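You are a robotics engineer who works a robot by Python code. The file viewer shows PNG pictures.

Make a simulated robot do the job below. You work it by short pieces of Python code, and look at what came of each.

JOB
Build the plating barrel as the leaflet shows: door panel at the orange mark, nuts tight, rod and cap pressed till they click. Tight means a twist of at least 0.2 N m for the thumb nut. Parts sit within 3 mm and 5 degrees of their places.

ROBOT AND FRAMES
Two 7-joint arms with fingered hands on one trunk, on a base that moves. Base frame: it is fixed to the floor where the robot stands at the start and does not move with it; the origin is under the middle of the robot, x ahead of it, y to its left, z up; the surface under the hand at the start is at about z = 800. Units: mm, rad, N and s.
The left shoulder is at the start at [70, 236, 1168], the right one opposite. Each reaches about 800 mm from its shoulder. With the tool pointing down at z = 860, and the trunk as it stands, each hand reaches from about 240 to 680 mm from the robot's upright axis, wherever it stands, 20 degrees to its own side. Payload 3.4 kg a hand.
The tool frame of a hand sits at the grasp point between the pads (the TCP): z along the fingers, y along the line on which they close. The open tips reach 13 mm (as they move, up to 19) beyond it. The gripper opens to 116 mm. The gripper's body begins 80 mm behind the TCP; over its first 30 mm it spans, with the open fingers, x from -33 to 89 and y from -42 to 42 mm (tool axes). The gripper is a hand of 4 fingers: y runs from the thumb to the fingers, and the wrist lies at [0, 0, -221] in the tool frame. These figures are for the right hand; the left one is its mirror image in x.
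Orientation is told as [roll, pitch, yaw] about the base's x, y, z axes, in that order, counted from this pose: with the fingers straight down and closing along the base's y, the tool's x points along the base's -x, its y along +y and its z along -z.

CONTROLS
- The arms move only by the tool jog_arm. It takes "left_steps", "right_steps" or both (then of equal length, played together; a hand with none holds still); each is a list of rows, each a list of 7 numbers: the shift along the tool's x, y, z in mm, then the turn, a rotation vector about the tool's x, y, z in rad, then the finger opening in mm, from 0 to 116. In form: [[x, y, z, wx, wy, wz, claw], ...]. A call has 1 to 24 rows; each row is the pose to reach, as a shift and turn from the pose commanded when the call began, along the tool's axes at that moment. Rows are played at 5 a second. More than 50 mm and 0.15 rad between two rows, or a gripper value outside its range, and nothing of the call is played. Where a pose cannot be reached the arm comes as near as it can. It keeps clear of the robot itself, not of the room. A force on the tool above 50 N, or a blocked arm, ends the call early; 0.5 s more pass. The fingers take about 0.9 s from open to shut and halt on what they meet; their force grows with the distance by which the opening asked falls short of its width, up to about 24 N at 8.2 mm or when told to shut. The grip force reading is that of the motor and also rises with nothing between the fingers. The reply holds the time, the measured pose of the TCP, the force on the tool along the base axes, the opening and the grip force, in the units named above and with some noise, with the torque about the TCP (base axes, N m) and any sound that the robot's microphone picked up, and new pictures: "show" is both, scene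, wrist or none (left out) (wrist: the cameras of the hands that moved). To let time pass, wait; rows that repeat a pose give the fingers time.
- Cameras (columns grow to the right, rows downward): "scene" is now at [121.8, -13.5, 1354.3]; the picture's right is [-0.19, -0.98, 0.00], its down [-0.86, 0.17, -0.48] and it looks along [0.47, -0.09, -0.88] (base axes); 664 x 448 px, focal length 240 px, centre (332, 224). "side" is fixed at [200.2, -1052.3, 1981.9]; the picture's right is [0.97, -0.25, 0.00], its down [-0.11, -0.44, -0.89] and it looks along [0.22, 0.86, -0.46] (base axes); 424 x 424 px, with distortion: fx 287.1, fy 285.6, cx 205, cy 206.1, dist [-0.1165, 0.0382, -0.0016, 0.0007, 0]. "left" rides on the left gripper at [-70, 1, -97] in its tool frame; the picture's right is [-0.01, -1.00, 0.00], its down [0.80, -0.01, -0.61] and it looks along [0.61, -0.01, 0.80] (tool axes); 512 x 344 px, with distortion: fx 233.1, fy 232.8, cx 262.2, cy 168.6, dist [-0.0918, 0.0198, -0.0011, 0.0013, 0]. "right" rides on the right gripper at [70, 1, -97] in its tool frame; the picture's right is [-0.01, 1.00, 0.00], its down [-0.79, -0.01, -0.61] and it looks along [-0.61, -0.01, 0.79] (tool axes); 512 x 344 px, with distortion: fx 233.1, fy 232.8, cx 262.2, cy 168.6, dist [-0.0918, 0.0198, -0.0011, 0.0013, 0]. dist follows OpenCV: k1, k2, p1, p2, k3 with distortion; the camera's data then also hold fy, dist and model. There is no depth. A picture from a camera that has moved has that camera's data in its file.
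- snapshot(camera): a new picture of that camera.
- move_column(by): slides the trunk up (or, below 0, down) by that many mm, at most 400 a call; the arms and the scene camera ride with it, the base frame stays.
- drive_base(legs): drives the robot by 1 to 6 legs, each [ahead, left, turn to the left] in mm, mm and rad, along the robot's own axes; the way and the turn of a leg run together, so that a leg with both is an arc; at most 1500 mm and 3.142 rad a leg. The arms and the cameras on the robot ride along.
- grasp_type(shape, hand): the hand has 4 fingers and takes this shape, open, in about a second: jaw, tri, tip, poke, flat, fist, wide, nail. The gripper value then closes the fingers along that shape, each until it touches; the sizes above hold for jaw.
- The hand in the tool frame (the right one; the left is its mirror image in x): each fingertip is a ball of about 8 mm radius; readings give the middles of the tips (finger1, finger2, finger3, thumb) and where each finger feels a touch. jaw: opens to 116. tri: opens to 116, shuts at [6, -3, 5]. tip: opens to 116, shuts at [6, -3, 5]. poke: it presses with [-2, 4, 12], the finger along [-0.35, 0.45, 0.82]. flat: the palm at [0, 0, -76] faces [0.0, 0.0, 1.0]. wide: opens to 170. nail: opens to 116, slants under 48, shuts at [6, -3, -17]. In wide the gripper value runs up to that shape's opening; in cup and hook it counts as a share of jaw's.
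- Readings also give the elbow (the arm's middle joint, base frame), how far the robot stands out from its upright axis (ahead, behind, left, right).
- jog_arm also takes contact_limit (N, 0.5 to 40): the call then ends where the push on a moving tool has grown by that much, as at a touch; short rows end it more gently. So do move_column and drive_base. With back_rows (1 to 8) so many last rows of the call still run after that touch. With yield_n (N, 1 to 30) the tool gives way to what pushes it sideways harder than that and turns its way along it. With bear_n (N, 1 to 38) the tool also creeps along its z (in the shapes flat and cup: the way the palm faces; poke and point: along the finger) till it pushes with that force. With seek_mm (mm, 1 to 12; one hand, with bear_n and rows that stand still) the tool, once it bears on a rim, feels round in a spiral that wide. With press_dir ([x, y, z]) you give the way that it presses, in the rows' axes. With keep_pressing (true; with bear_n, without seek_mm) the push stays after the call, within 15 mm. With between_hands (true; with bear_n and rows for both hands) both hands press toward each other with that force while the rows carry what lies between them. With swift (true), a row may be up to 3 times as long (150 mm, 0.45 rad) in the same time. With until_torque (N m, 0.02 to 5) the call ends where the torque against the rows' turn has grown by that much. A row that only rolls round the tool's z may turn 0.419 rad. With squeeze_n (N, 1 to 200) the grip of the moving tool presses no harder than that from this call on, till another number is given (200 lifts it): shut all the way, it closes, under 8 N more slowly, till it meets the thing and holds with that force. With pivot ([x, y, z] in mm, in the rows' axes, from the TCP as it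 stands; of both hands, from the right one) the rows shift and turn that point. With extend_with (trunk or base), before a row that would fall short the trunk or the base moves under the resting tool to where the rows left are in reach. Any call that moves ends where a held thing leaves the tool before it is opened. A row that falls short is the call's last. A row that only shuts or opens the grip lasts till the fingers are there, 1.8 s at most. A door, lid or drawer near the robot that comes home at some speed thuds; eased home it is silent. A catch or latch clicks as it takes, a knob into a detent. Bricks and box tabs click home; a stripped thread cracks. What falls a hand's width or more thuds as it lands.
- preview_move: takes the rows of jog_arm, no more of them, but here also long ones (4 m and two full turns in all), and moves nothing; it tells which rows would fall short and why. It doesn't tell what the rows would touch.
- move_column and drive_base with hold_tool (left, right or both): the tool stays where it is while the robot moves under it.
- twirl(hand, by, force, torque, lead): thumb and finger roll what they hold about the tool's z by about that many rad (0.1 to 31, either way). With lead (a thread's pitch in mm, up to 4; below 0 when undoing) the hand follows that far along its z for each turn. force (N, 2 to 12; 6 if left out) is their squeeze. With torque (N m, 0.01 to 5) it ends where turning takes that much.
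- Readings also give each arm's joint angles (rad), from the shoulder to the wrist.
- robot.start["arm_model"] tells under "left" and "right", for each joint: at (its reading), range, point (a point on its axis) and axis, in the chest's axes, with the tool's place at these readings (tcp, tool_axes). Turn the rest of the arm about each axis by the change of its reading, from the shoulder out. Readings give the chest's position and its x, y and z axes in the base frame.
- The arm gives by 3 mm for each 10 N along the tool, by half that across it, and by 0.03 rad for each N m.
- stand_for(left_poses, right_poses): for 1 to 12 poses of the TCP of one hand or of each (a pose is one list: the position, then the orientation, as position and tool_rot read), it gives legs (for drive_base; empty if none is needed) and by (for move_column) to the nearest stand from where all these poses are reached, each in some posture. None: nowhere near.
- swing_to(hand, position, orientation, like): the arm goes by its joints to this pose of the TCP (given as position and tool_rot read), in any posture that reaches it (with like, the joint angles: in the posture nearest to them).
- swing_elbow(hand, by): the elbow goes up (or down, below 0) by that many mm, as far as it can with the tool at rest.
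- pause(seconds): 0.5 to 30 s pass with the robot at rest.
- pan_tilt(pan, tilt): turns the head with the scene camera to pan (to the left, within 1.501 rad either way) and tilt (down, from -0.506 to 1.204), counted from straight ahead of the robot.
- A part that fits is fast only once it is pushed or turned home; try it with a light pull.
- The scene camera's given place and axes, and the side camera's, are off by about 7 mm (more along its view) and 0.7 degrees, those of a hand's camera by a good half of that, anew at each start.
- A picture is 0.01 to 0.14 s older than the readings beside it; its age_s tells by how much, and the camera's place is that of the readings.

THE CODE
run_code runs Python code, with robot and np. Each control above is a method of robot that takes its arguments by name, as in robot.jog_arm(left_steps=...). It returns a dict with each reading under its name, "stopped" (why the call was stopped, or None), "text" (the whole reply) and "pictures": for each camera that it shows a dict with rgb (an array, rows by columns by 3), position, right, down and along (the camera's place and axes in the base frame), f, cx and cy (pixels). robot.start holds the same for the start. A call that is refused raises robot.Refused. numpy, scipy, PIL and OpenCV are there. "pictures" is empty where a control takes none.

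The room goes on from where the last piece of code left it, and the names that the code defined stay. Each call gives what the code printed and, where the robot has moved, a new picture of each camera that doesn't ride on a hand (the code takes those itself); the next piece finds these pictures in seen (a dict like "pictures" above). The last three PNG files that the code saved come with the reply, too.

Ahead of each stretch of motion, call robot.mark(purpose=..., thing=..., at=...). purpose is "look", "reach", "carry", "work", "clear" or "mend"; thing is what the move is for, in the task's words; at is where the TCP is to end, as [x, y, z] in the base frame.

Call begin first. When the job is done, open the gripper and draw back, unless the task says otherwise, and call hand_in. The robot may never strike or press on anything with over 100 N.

Request:
begin()

```text
The code runs in /workdir/runs/start0.
time: 0.0
left_position: [488.3, 144.0, 1097.4]
left_tool_rot: [-0.001, 0.002, 0.0]
left_ft_force: [0.5, 0.2, 0.8]
left_wrist_torque: [0.0, 0.0, -0.01]
left_gripper_width: 115.8
left_grasp_force: 0.1
left_shape: jaw
left_fingertips: [[-18.3, 66.1, 4.7], [18.9, 65.9, 5.1], [18.7, -66.5, 5.2], [-18.7, -65.4, 4.7]]
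left_joint angles: [1.655, 0.579, -1.211, 1.557, -1.503, 1.976, -0.567]
left_elbow: [310.6, 363.2, 1198.2]
right_position: [447.6, -200.5, 1103.7]
right_tool_rot: [-0.001, 0.002, 0.0]
right_ft_force: [0.1, 0.5, 0.3]
right_wrist_torque: [0.01, 0.02, 0.01]
right_gripper_width: 115.6
right_grasp_force: 0.1
right_shape: jaw
right_fingertips: [[18.8, 66.8, 5.7], [-19.7, 65.9, 5.2], [-18.6, -65.5, 5.2], [19.7, -65.6, 5.1]]
right_joint angles: [1.637, 0.812, -1.155, 1.782, -1.419, 2.011, 2.585]
right_elbow: [277.8, -416.2, 1196.5]
trunk travel left (down, up): [-675.0, 265.0]
robot x, y, heading: [-1.8, -0.5, -0.001]
stands out: [584.0, 263.0, 437.0, 490.0]
chest position: [4.6, -0.2, 1169.4]
chest axes: [[1.0, 0.0, -0.0031], [0.0, 1.0, 0.0003], [0.0031, -0.0003, 1.0]]
head pan, tilt: [-0.192, 1.072]
at 0 s; pictures: scene, side
```

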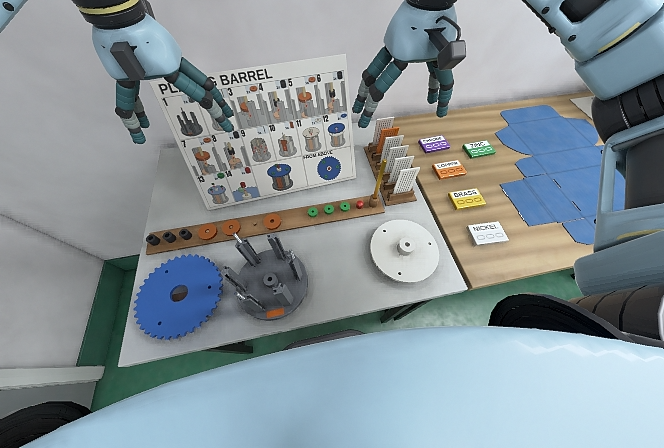

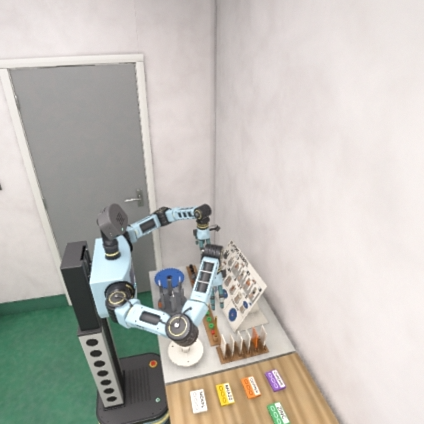

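```python
from PIL import Image
import cv2, json
print(robot.start.keys())
print(json.dumps(robot.start["arm_model"], default=lambda o: o.tolist() if hasattr(o,'tolist') else str(o)))
def snap(c):
    r = robot.snapshot(camera=c)
    return r
r = snap('left'); print(r.keys()); print({k:v for k,v in r['pictures']['left'].items() if k!='rgb'})
L0 = r['pictures']['left']
R0 = snap('right')['pictures']['right']
S0 = snap('scene')['pictures']['scene']
def save(p, name, s=2, box=None):
    im = Image.fromarray(p['rgb'] if isinstance(p,dict) else p)
    if box: im = im.crop(box)
    im = im.resize((int(im.width*s), int(im.height*s)), Image.LANCZOS)
    im.save(name)
save(L0,'L0.png',2.5); save(R0,'R0.png',2.5); save(S0,'S0.png',5,(140,50,380,220))
```

```text
dict_keys(['stopped', 'text', 'time', 'left_position', 'left_tool_rot', 'left_ft_force', 'left_wrist_torque', 'left_gripper_width', 'left_grasp_force', 'left_shape', 'left_fingertips', 'left_joint angles', 'left_elbow', 'right_position', 'right_tool_rot', 'right_ft_force', 'right_wrist_torque', 'right_gripper_width', 'right_grasp_force', 'right_shape', 'right_fingertips', 'right_joint angles', 'right_elbow', 'trunk travel left (down, up)', 'robot x, y, heading', 'stands out', 'chest position', 'chest axes', 'head pan, tilt', 'pictures', 'arm_model'])
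{"left": {"at": [1.65422, 0.5798, -1.21091, 1.55718, -1.50255, 1.97536, -0.56688], "range": [[-1.15192, 2.96706], [-0.40143, 2.56563], [-2.56563, 2.56563], [0.03491, 2.51327], [-2.86234, 2.86234], [-2.00713, 2.00713], [-3.00197, 3.00197]], "point": [[66.4, 169.5, 0.3], [66.4, 236.4, 0.2], [134.8, 281.4, 6.1], [308.1, 363.8, 31.3], [379.6, 304.5, 71.7], [481.1, 144.5, 153.5], [481.3, 144.5, 98.5]], "axis": [[0.0, -1.0, 0.0003], [-0.0863, 0.0003, 0.9963], [-0.8335, -0.5479, -0.0721], [0.2731, -0.2949, -0.9157], [-0.4917, 0.7754, -0.3963], [0.8436, 0.537, 0.0041], [-0.005, 0.0002, 1.0]], "slides": [false, false, false, false, false, false, false], "tcp": [482.2, 144.4, -67.9], "tool_axes": [[-1.0, -0.0001, -0.005], [-0.0001, 1.0, -0.0002], [0.005, -0.0002, -1.0]]}, "right": {"at": [1.63642, 0.81158, -1.15523, 1.7825, -1.41983, 2.01097, 2.58501], "range": [[-1.15192, 2.96706], [-0.40143, 2.56563], [-2.56563, 2.56563], [0.03491, 2.51327], [-2.86234, 2.86234], [-2.00713, 2.00713], [-3.00197, 3.00197]], "point": [[66.4, -168.9, 0.3], [66.4, -235.8, 0.4], [122.8, -295.3, 4.3], [272.4, -416.1, 26.2], [341.7, -358.0, 71.8], [439.9, -199.5, 160.2], [440.2, -199.5, 105.2]], "axis": [[0.0, -1.0, 0.0003], [0.0687, -0.0003, -0.9976], [0.6867, -0.7254, 0.0475], [-0.355, -0.2777, 0.8927], [0.4758, 0.7683, 0.4282], [-0.849, 0.5284, -0.0047], [0.0052, -0.0004, -1.0]], "slides": [false, false, false, false, false, false, false], "tcp": [441.1, -199.6, -61.2], "tool_axes": [[-1.0, 0.0001, -0.0052], [0.0001, 1.0, -0.0004], [0.0052, -0.0004, -1.0]]}}
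dict_keys(['stopped', 'text', 'taken', 'pictures'])
{'position': array([ 557. ,  143.4, 1194. ]), 'right': array([ 1.11e-02, -1.00e+00,  6.00e-04]), 'down': array([-0.7944, -0.0085,  0.6074]), 'along': array([-0.6073, -0.0072, -0.7945]), 'f': 233.1, 'cx': 262.2, 'cy': 168.6, 'fy': 232.8, 'dist': array([-0.0918,  0.0198, -0.0011,  0.0013,  0.    ]), 'model': 'radial', 'age_s': 0.111}
at 0 s; pictures: L0.png, R0.png, S0.png
```

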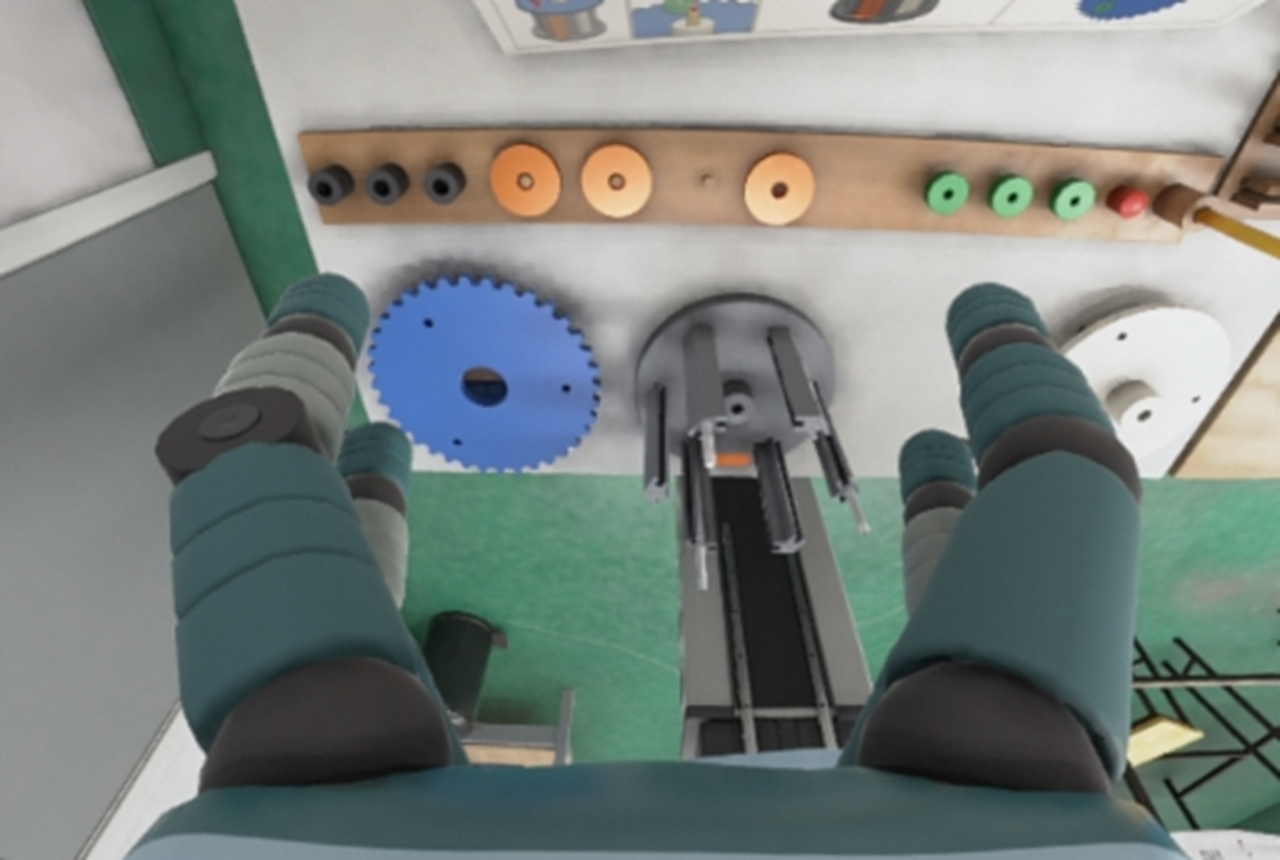

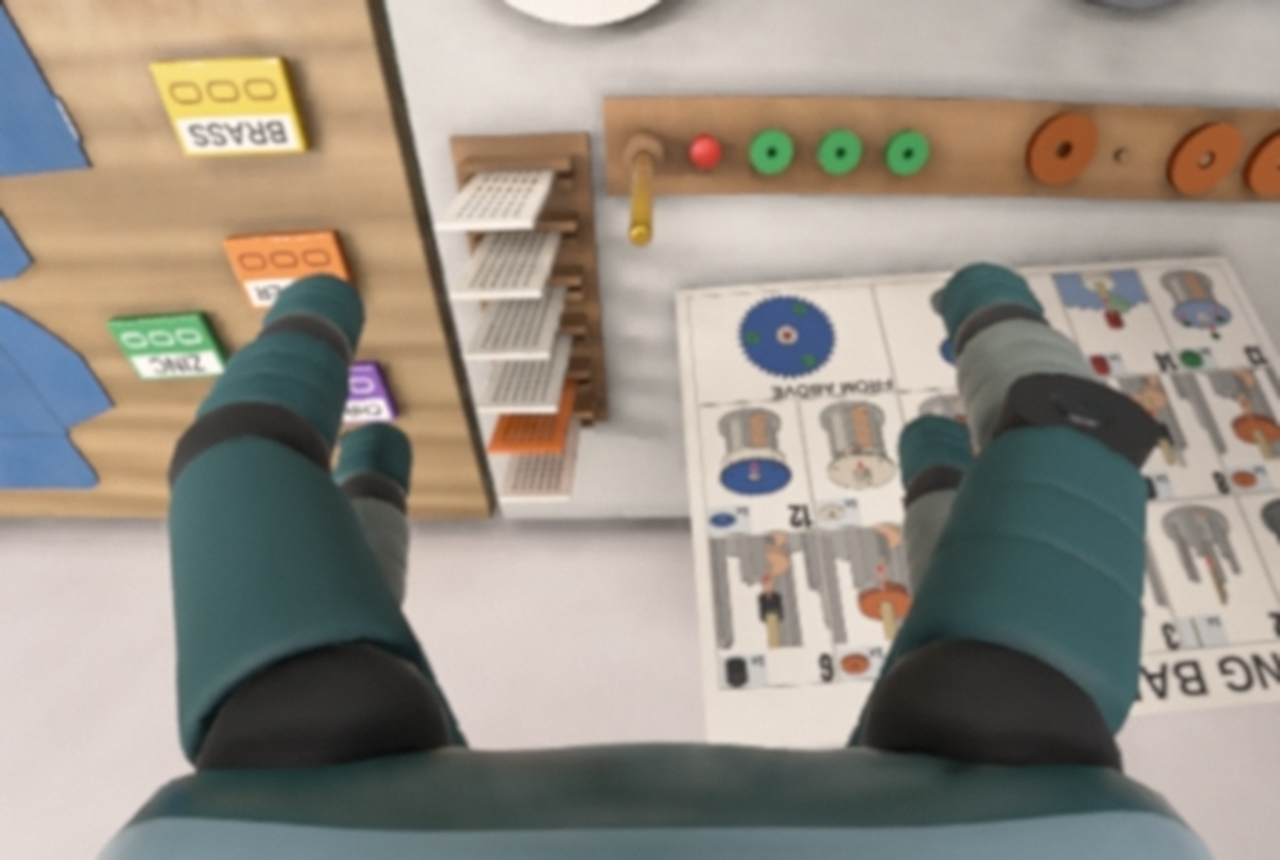

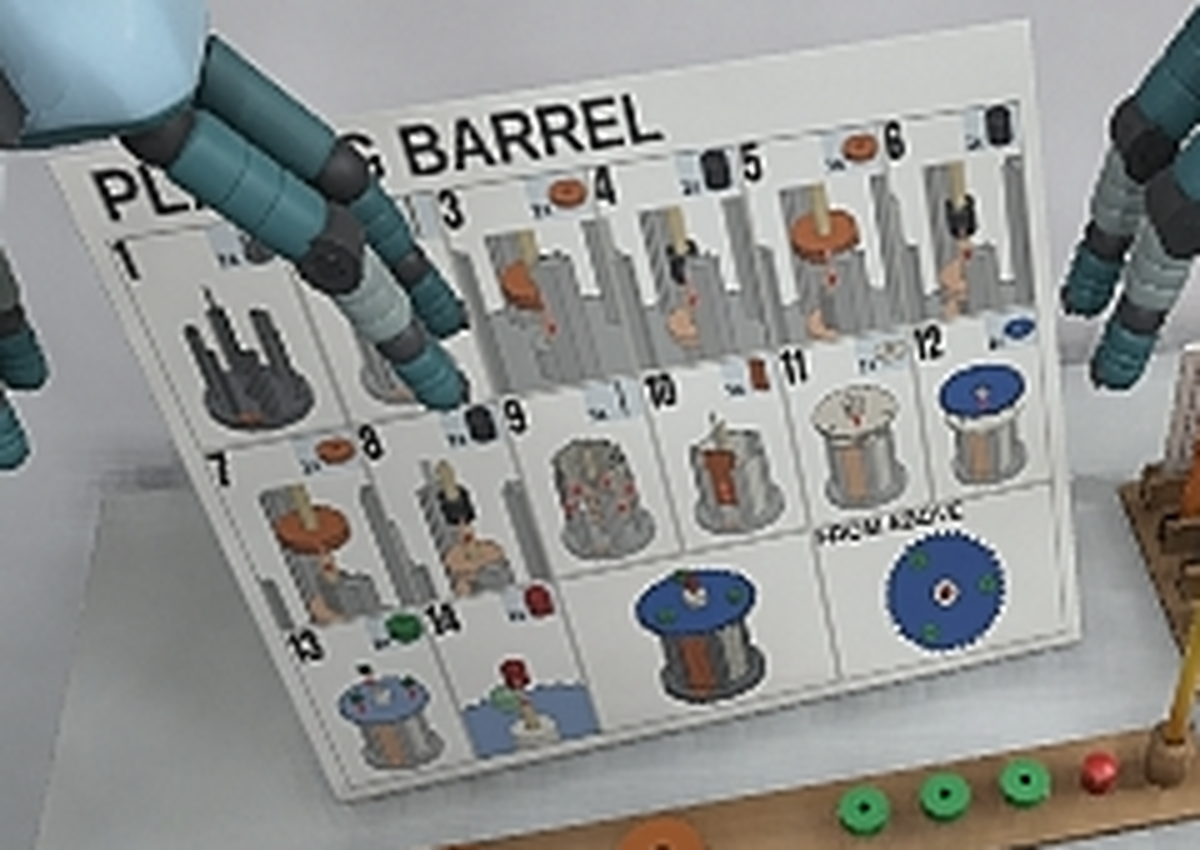

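```python
from scipy.spatial.transform import Rotation as Rot
from scipy.optimize import least_squares
np.set_printoptions(precision=2, suppress=True, linewidth=160)
def avg(c, n=8):
    ps=[robot.snapshot(camera=c)['pictures'][c] for _ in range(n)]
    p=dict(ps[-1]); p['rgb']=np.clip(np.mean([q['rgb'].astype(float) for q in ps],0)+.5,0,255).astype(np.uint8)
    for k in ['position','right','down','along']: p[k]=np.mean([q[k] for q in ps],0)
    return p
def KD(p):
    K=np.array([[p['f'],0,p['cx']],[0,p.get('fy',p['f']),p['cy']],[0,0,1.]])
    D=np.array(p.get('dist',np.zeros(5)),float)
    return K,D
def Rc(p):
    R=np.array([p['right'],p['down'],p['along']],float)
    u,s,vt=np.linalg.svd(R); return u@vt
def proj(p,X):
    X=np.atleast_2d(np.array(X,float)); K,D=KD(p)
    Y=(X-p['position'])@Rc(p).T
    x=Y[:,0]/Y[:,2]; y=Y[:,1]/Y[:,2]; r2=x*x+y*y
    k1,k2,p1,p2,k3=D
    f=1+k1*r2+k2*r2**2+k3*r2**3
    xd=x*f+2*p1*x*y+p2*(r2+2*x*x); yd=y*f+p1*(r2+2*y*y)+2*p2*x*y
    return np.c_[K[0,0]*xd+K[0,2],K[1,1]*yd+K[1,2]]
def ray(p,uv):
    K,D=KD(p)
    n=cv2.undistortPointsIter(np.array(uv,float).reshape(-1,1,2),K,D,None,None,(cv2.TERM_CRITERIA_COUNT|cv2.TERM_CRITERIA_EPS,50,1e-9)).reshape(-1,2)
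    d=np.c_[n,np.ones(len(n))]@Rc(p); return d/np.linalg.norm(d,axis=1)[:,None]
def onz(p,uv,z):
    d=ray(p,uv); t=(z-p['position'][2])/d[:,2]; return p['position']+d*t[:,None]
def tri(obs):
    A=np.zeros((3,3)); b=np.zeros(3)
    for p,uv in obs:
        d=ray(p,uv)[0]; M=np.eye(3)-np.outer(d,d); A+=M; b+=M@p['position']
    X=np.linalg.solve(A,b)
    return X,[np.round(proj(p,X)[0]-np.array(uv),2) for p,uv in obs]
from PIL import ImageDraw
def crop(p,name,box,s=8,grid=10,pts=None,lines=None,gamma=1.0):
    a=p['rgb'] if isinstance(p,dict) else p
    if gamma!=1: a=(255*(a/255.)**gamma).astype(np.uint8)
    im=Image.fromarray(a).crop(box); im=im.resize((im.width*s,im.height*s),Image.BICUBIC)
    d=ImageDraw.Draw(im)
    T=lambda u,v:((u-box[0]+.5)*s,(v-box[1]+.5)*s)
    if grid:
        for u in range((box[0]//grid+1)*grid,box[2],grid):
            x=T(u,0)[0]; d.line([(x,0),(x,8)],fill=(255,0,0)); d.text((x+2,8),str(u),fill=(255,0,0))
            for v in range((box[1]//grid+1)*grid,box[3],grid):
                y=T(u,v)[1]; d.ellipse([x-1,y-1,x+1,y+1],fill=(255,0,255))
        for v in range((box[1]//grid+1)*grid,box[3],grid):
            y=T(0,v)[1]; d.line([(0,y),(8,y)],fill=(255,0,0)); d.text((10,y-5),str(v),fill=(255,0,0))
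    if pts is not None:
        for u,v in pts:
            x,y=T(u,v); d.line([(x-4,y),(x+4,y)],fill=(0,255,255)); d.line([(x,y-4),(x,y+4)],fill=(0,255,255))
    if lines is not None:
        for l in lines:
            d.line([T(u,v) for u,v in l],fill=(0,255,0),width=1)
    im.save(name); return im
L0=avg('left');R0=avg('right');S0=avg('scene');D0=avg('side')
for p in (L0,R0,S0,D0): print({k:v for k,v in p.items() if k!='rgb'})
crop(S0,'a.png',(205,215,330,330),10,gamma=0.7)
crop(L0,'b.png',(235,105,365,245),8,gamma=0.7)
crop(S0,'c.png',(340,105,450,290),7)
```

```text
{'position': array([ 557. ,  143.4, 1194. ]), 'right': array([ 0.01, -1.  ,  0.  ]), 'down': array([-0.79, -0.01,  0.61]), 'along': array([-0.61, -0.01, -0.79]), 'f': 233.1, 'cx': 262.2, 'cy': 168.6, 'fy': 232.8, 'dist': array([-0.09,  0.02, -0.  ,  0.  ,  0.  ]), 'model': 'radial', 'age_s': 0.111}
{'position': array([ 377.4, -198.8, 1201.4]), 'right': array([0.01, 1.  , 0.  ]), 'down': array([ 0.8 , -0.01,  0.61]), 'along': array([ 0.61, -0.01, -0.8 ]), 'f': 233.1, 'cx': 262.2, 'cy': 168.6, 'fy': 232.8, 'dist': array([-0.09,  0.02, -0.  ,  0.  ,  0.  ]), 'model': 'radial', 'age_s': 0.11}
{'position': array([ 121.8,  -13.5, 1354.3]), 'right': array([-0.19, -0.98,  0.  ]), 'down': array([-0.86,  0.17, -0.48]), 'along': array([ 0.47, -0.09, -0.88]), 'f': 240.5, 'cx': 332.0, 'cy': 224.0, 'age_s': 0.102}
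{'position': array([  200.2, -1052.3,  1981.9]), 'right': array([ 0.97, -0.25,  0.  ]), 'down': array([-0.11, -0.44, -0.89]), 'along': array([ 0.22,  0.86, -0.46]), 'f': 287.1, 'cx': 205.0, 'cy': 206.1, 'fy': 285.6, 'dist': array([-0.12,  0.04, -0.  ,  0.  ,  0.  ]), 'model': 'radial', 'age_s': 0.125}
at 0 s; pictures: a.png, b.png, c.png
```

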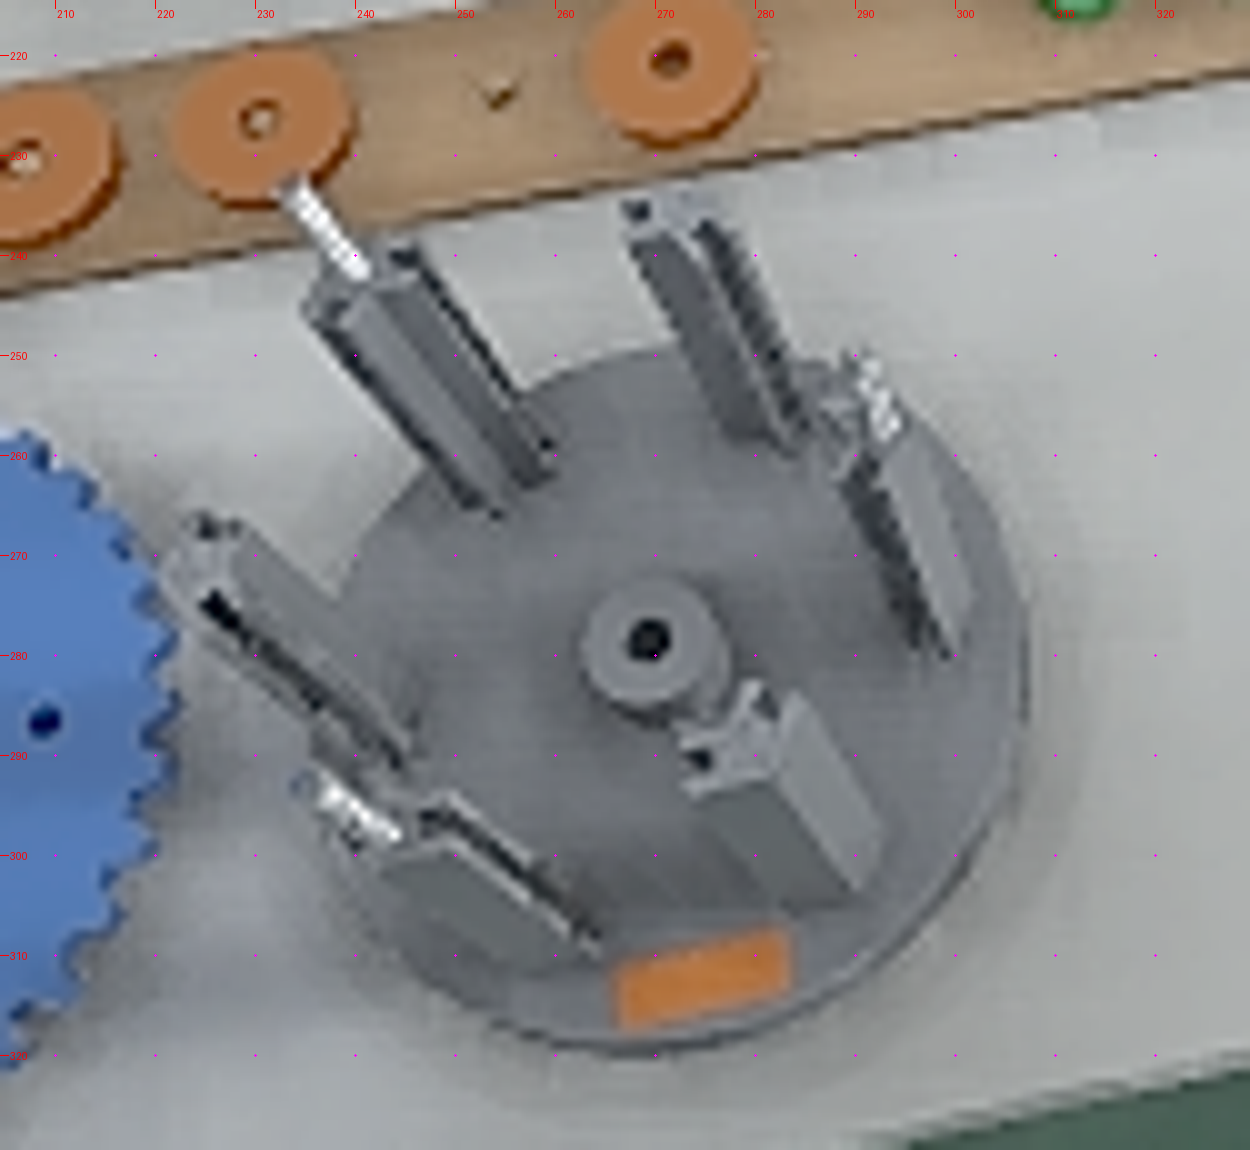

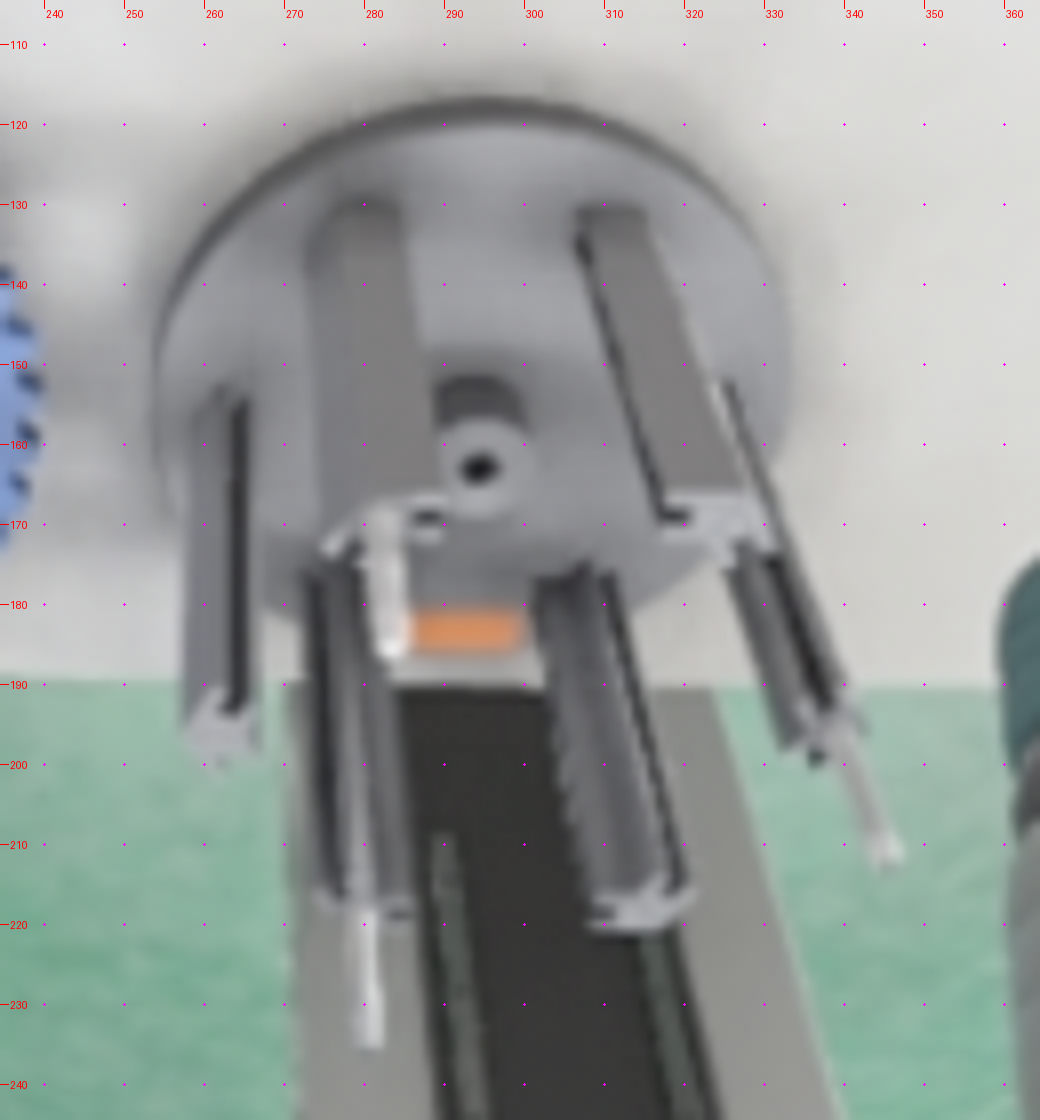

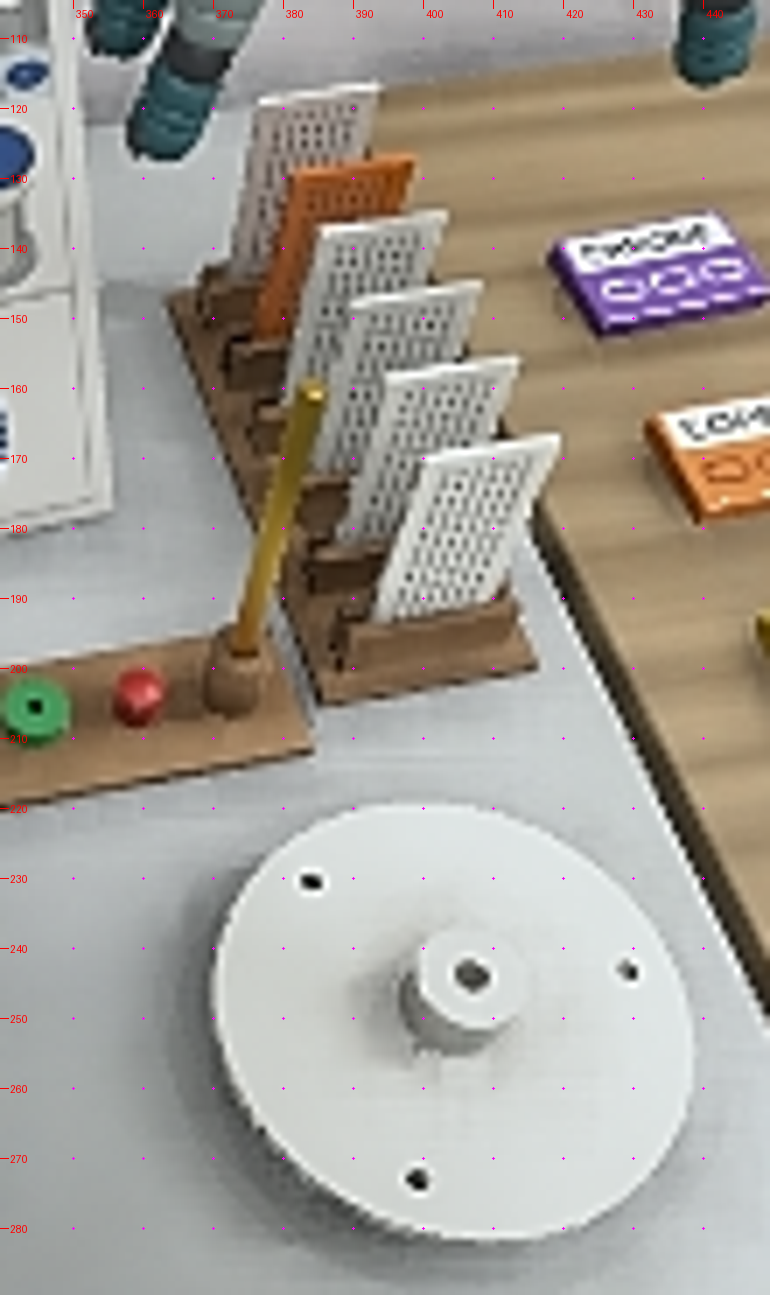

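```python
crop(L0,'a.png',(110,45,340,100),6)
crop(L0,'b.png',(360,45,512,200),8)
crop(R0,'c.png',(170,30,400,215),6)
```

```text
at 0 s; pictures: a.png, b.png, c.png
```

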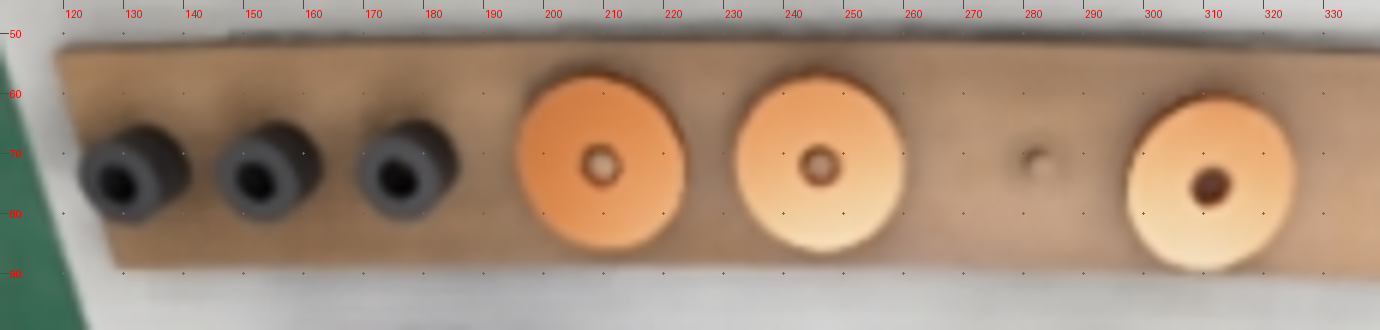

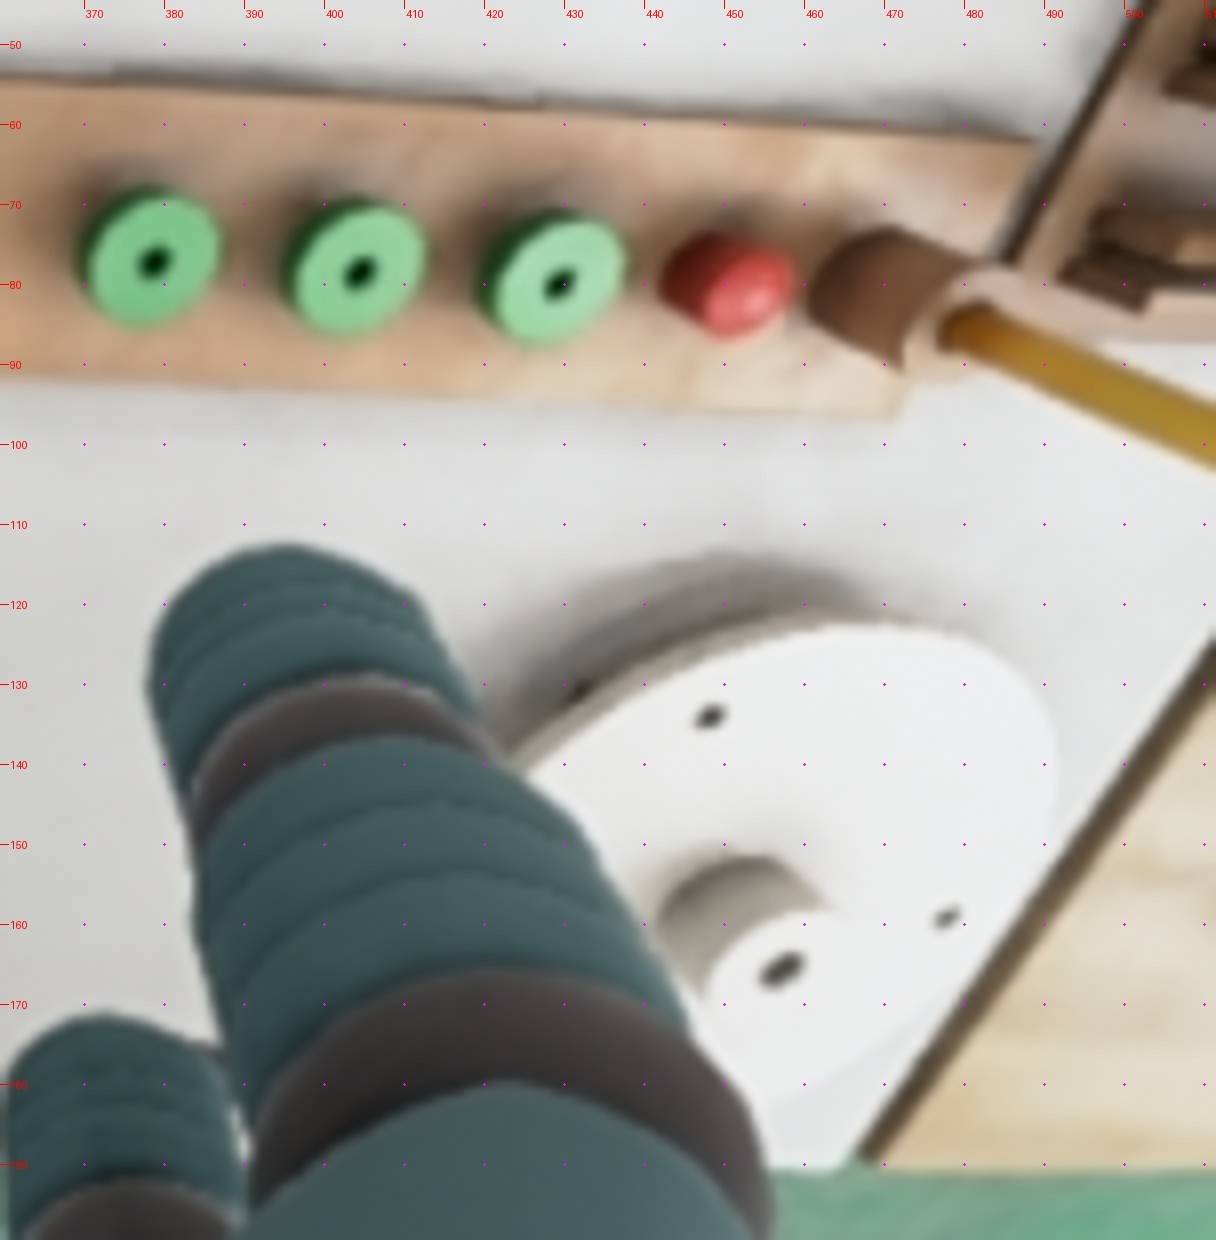

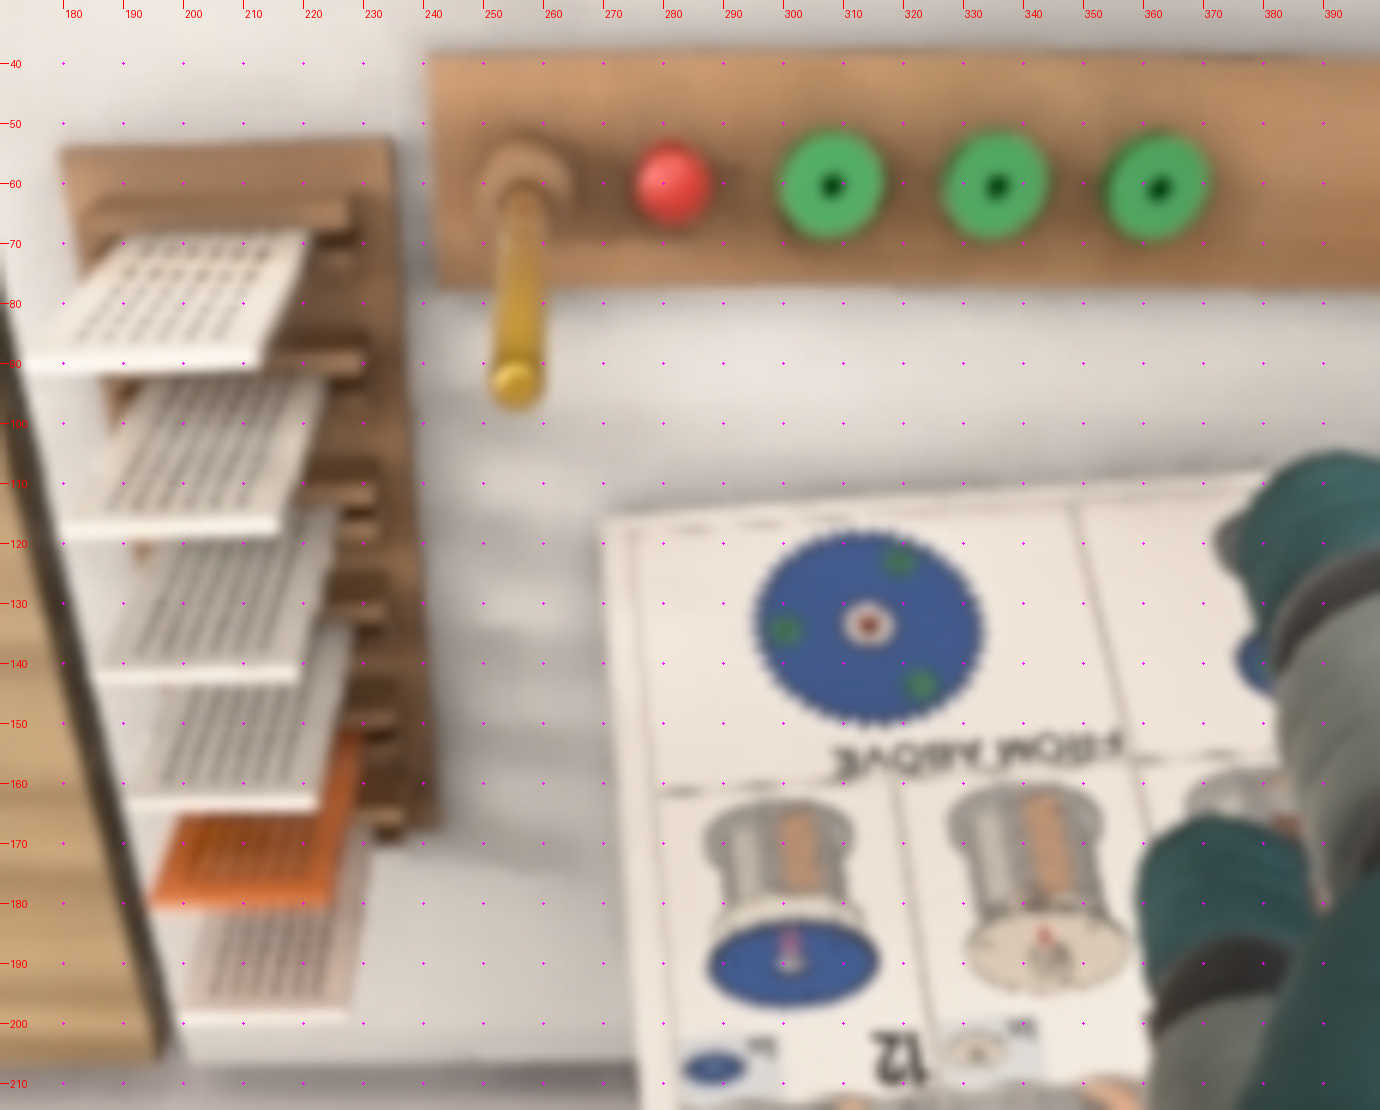

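```python
crop(S0,'a.png',(125,205,295,350),8)
crop(S0,'b.png',(295,150,400,230),10)
crop(R0,'c.png',(260,95,512,300),5,grid=0)
Image.open('c.png').rotate(180).save('c.png')
```

```text
at 0 s; pictures: a.png, b.png, c.png
```

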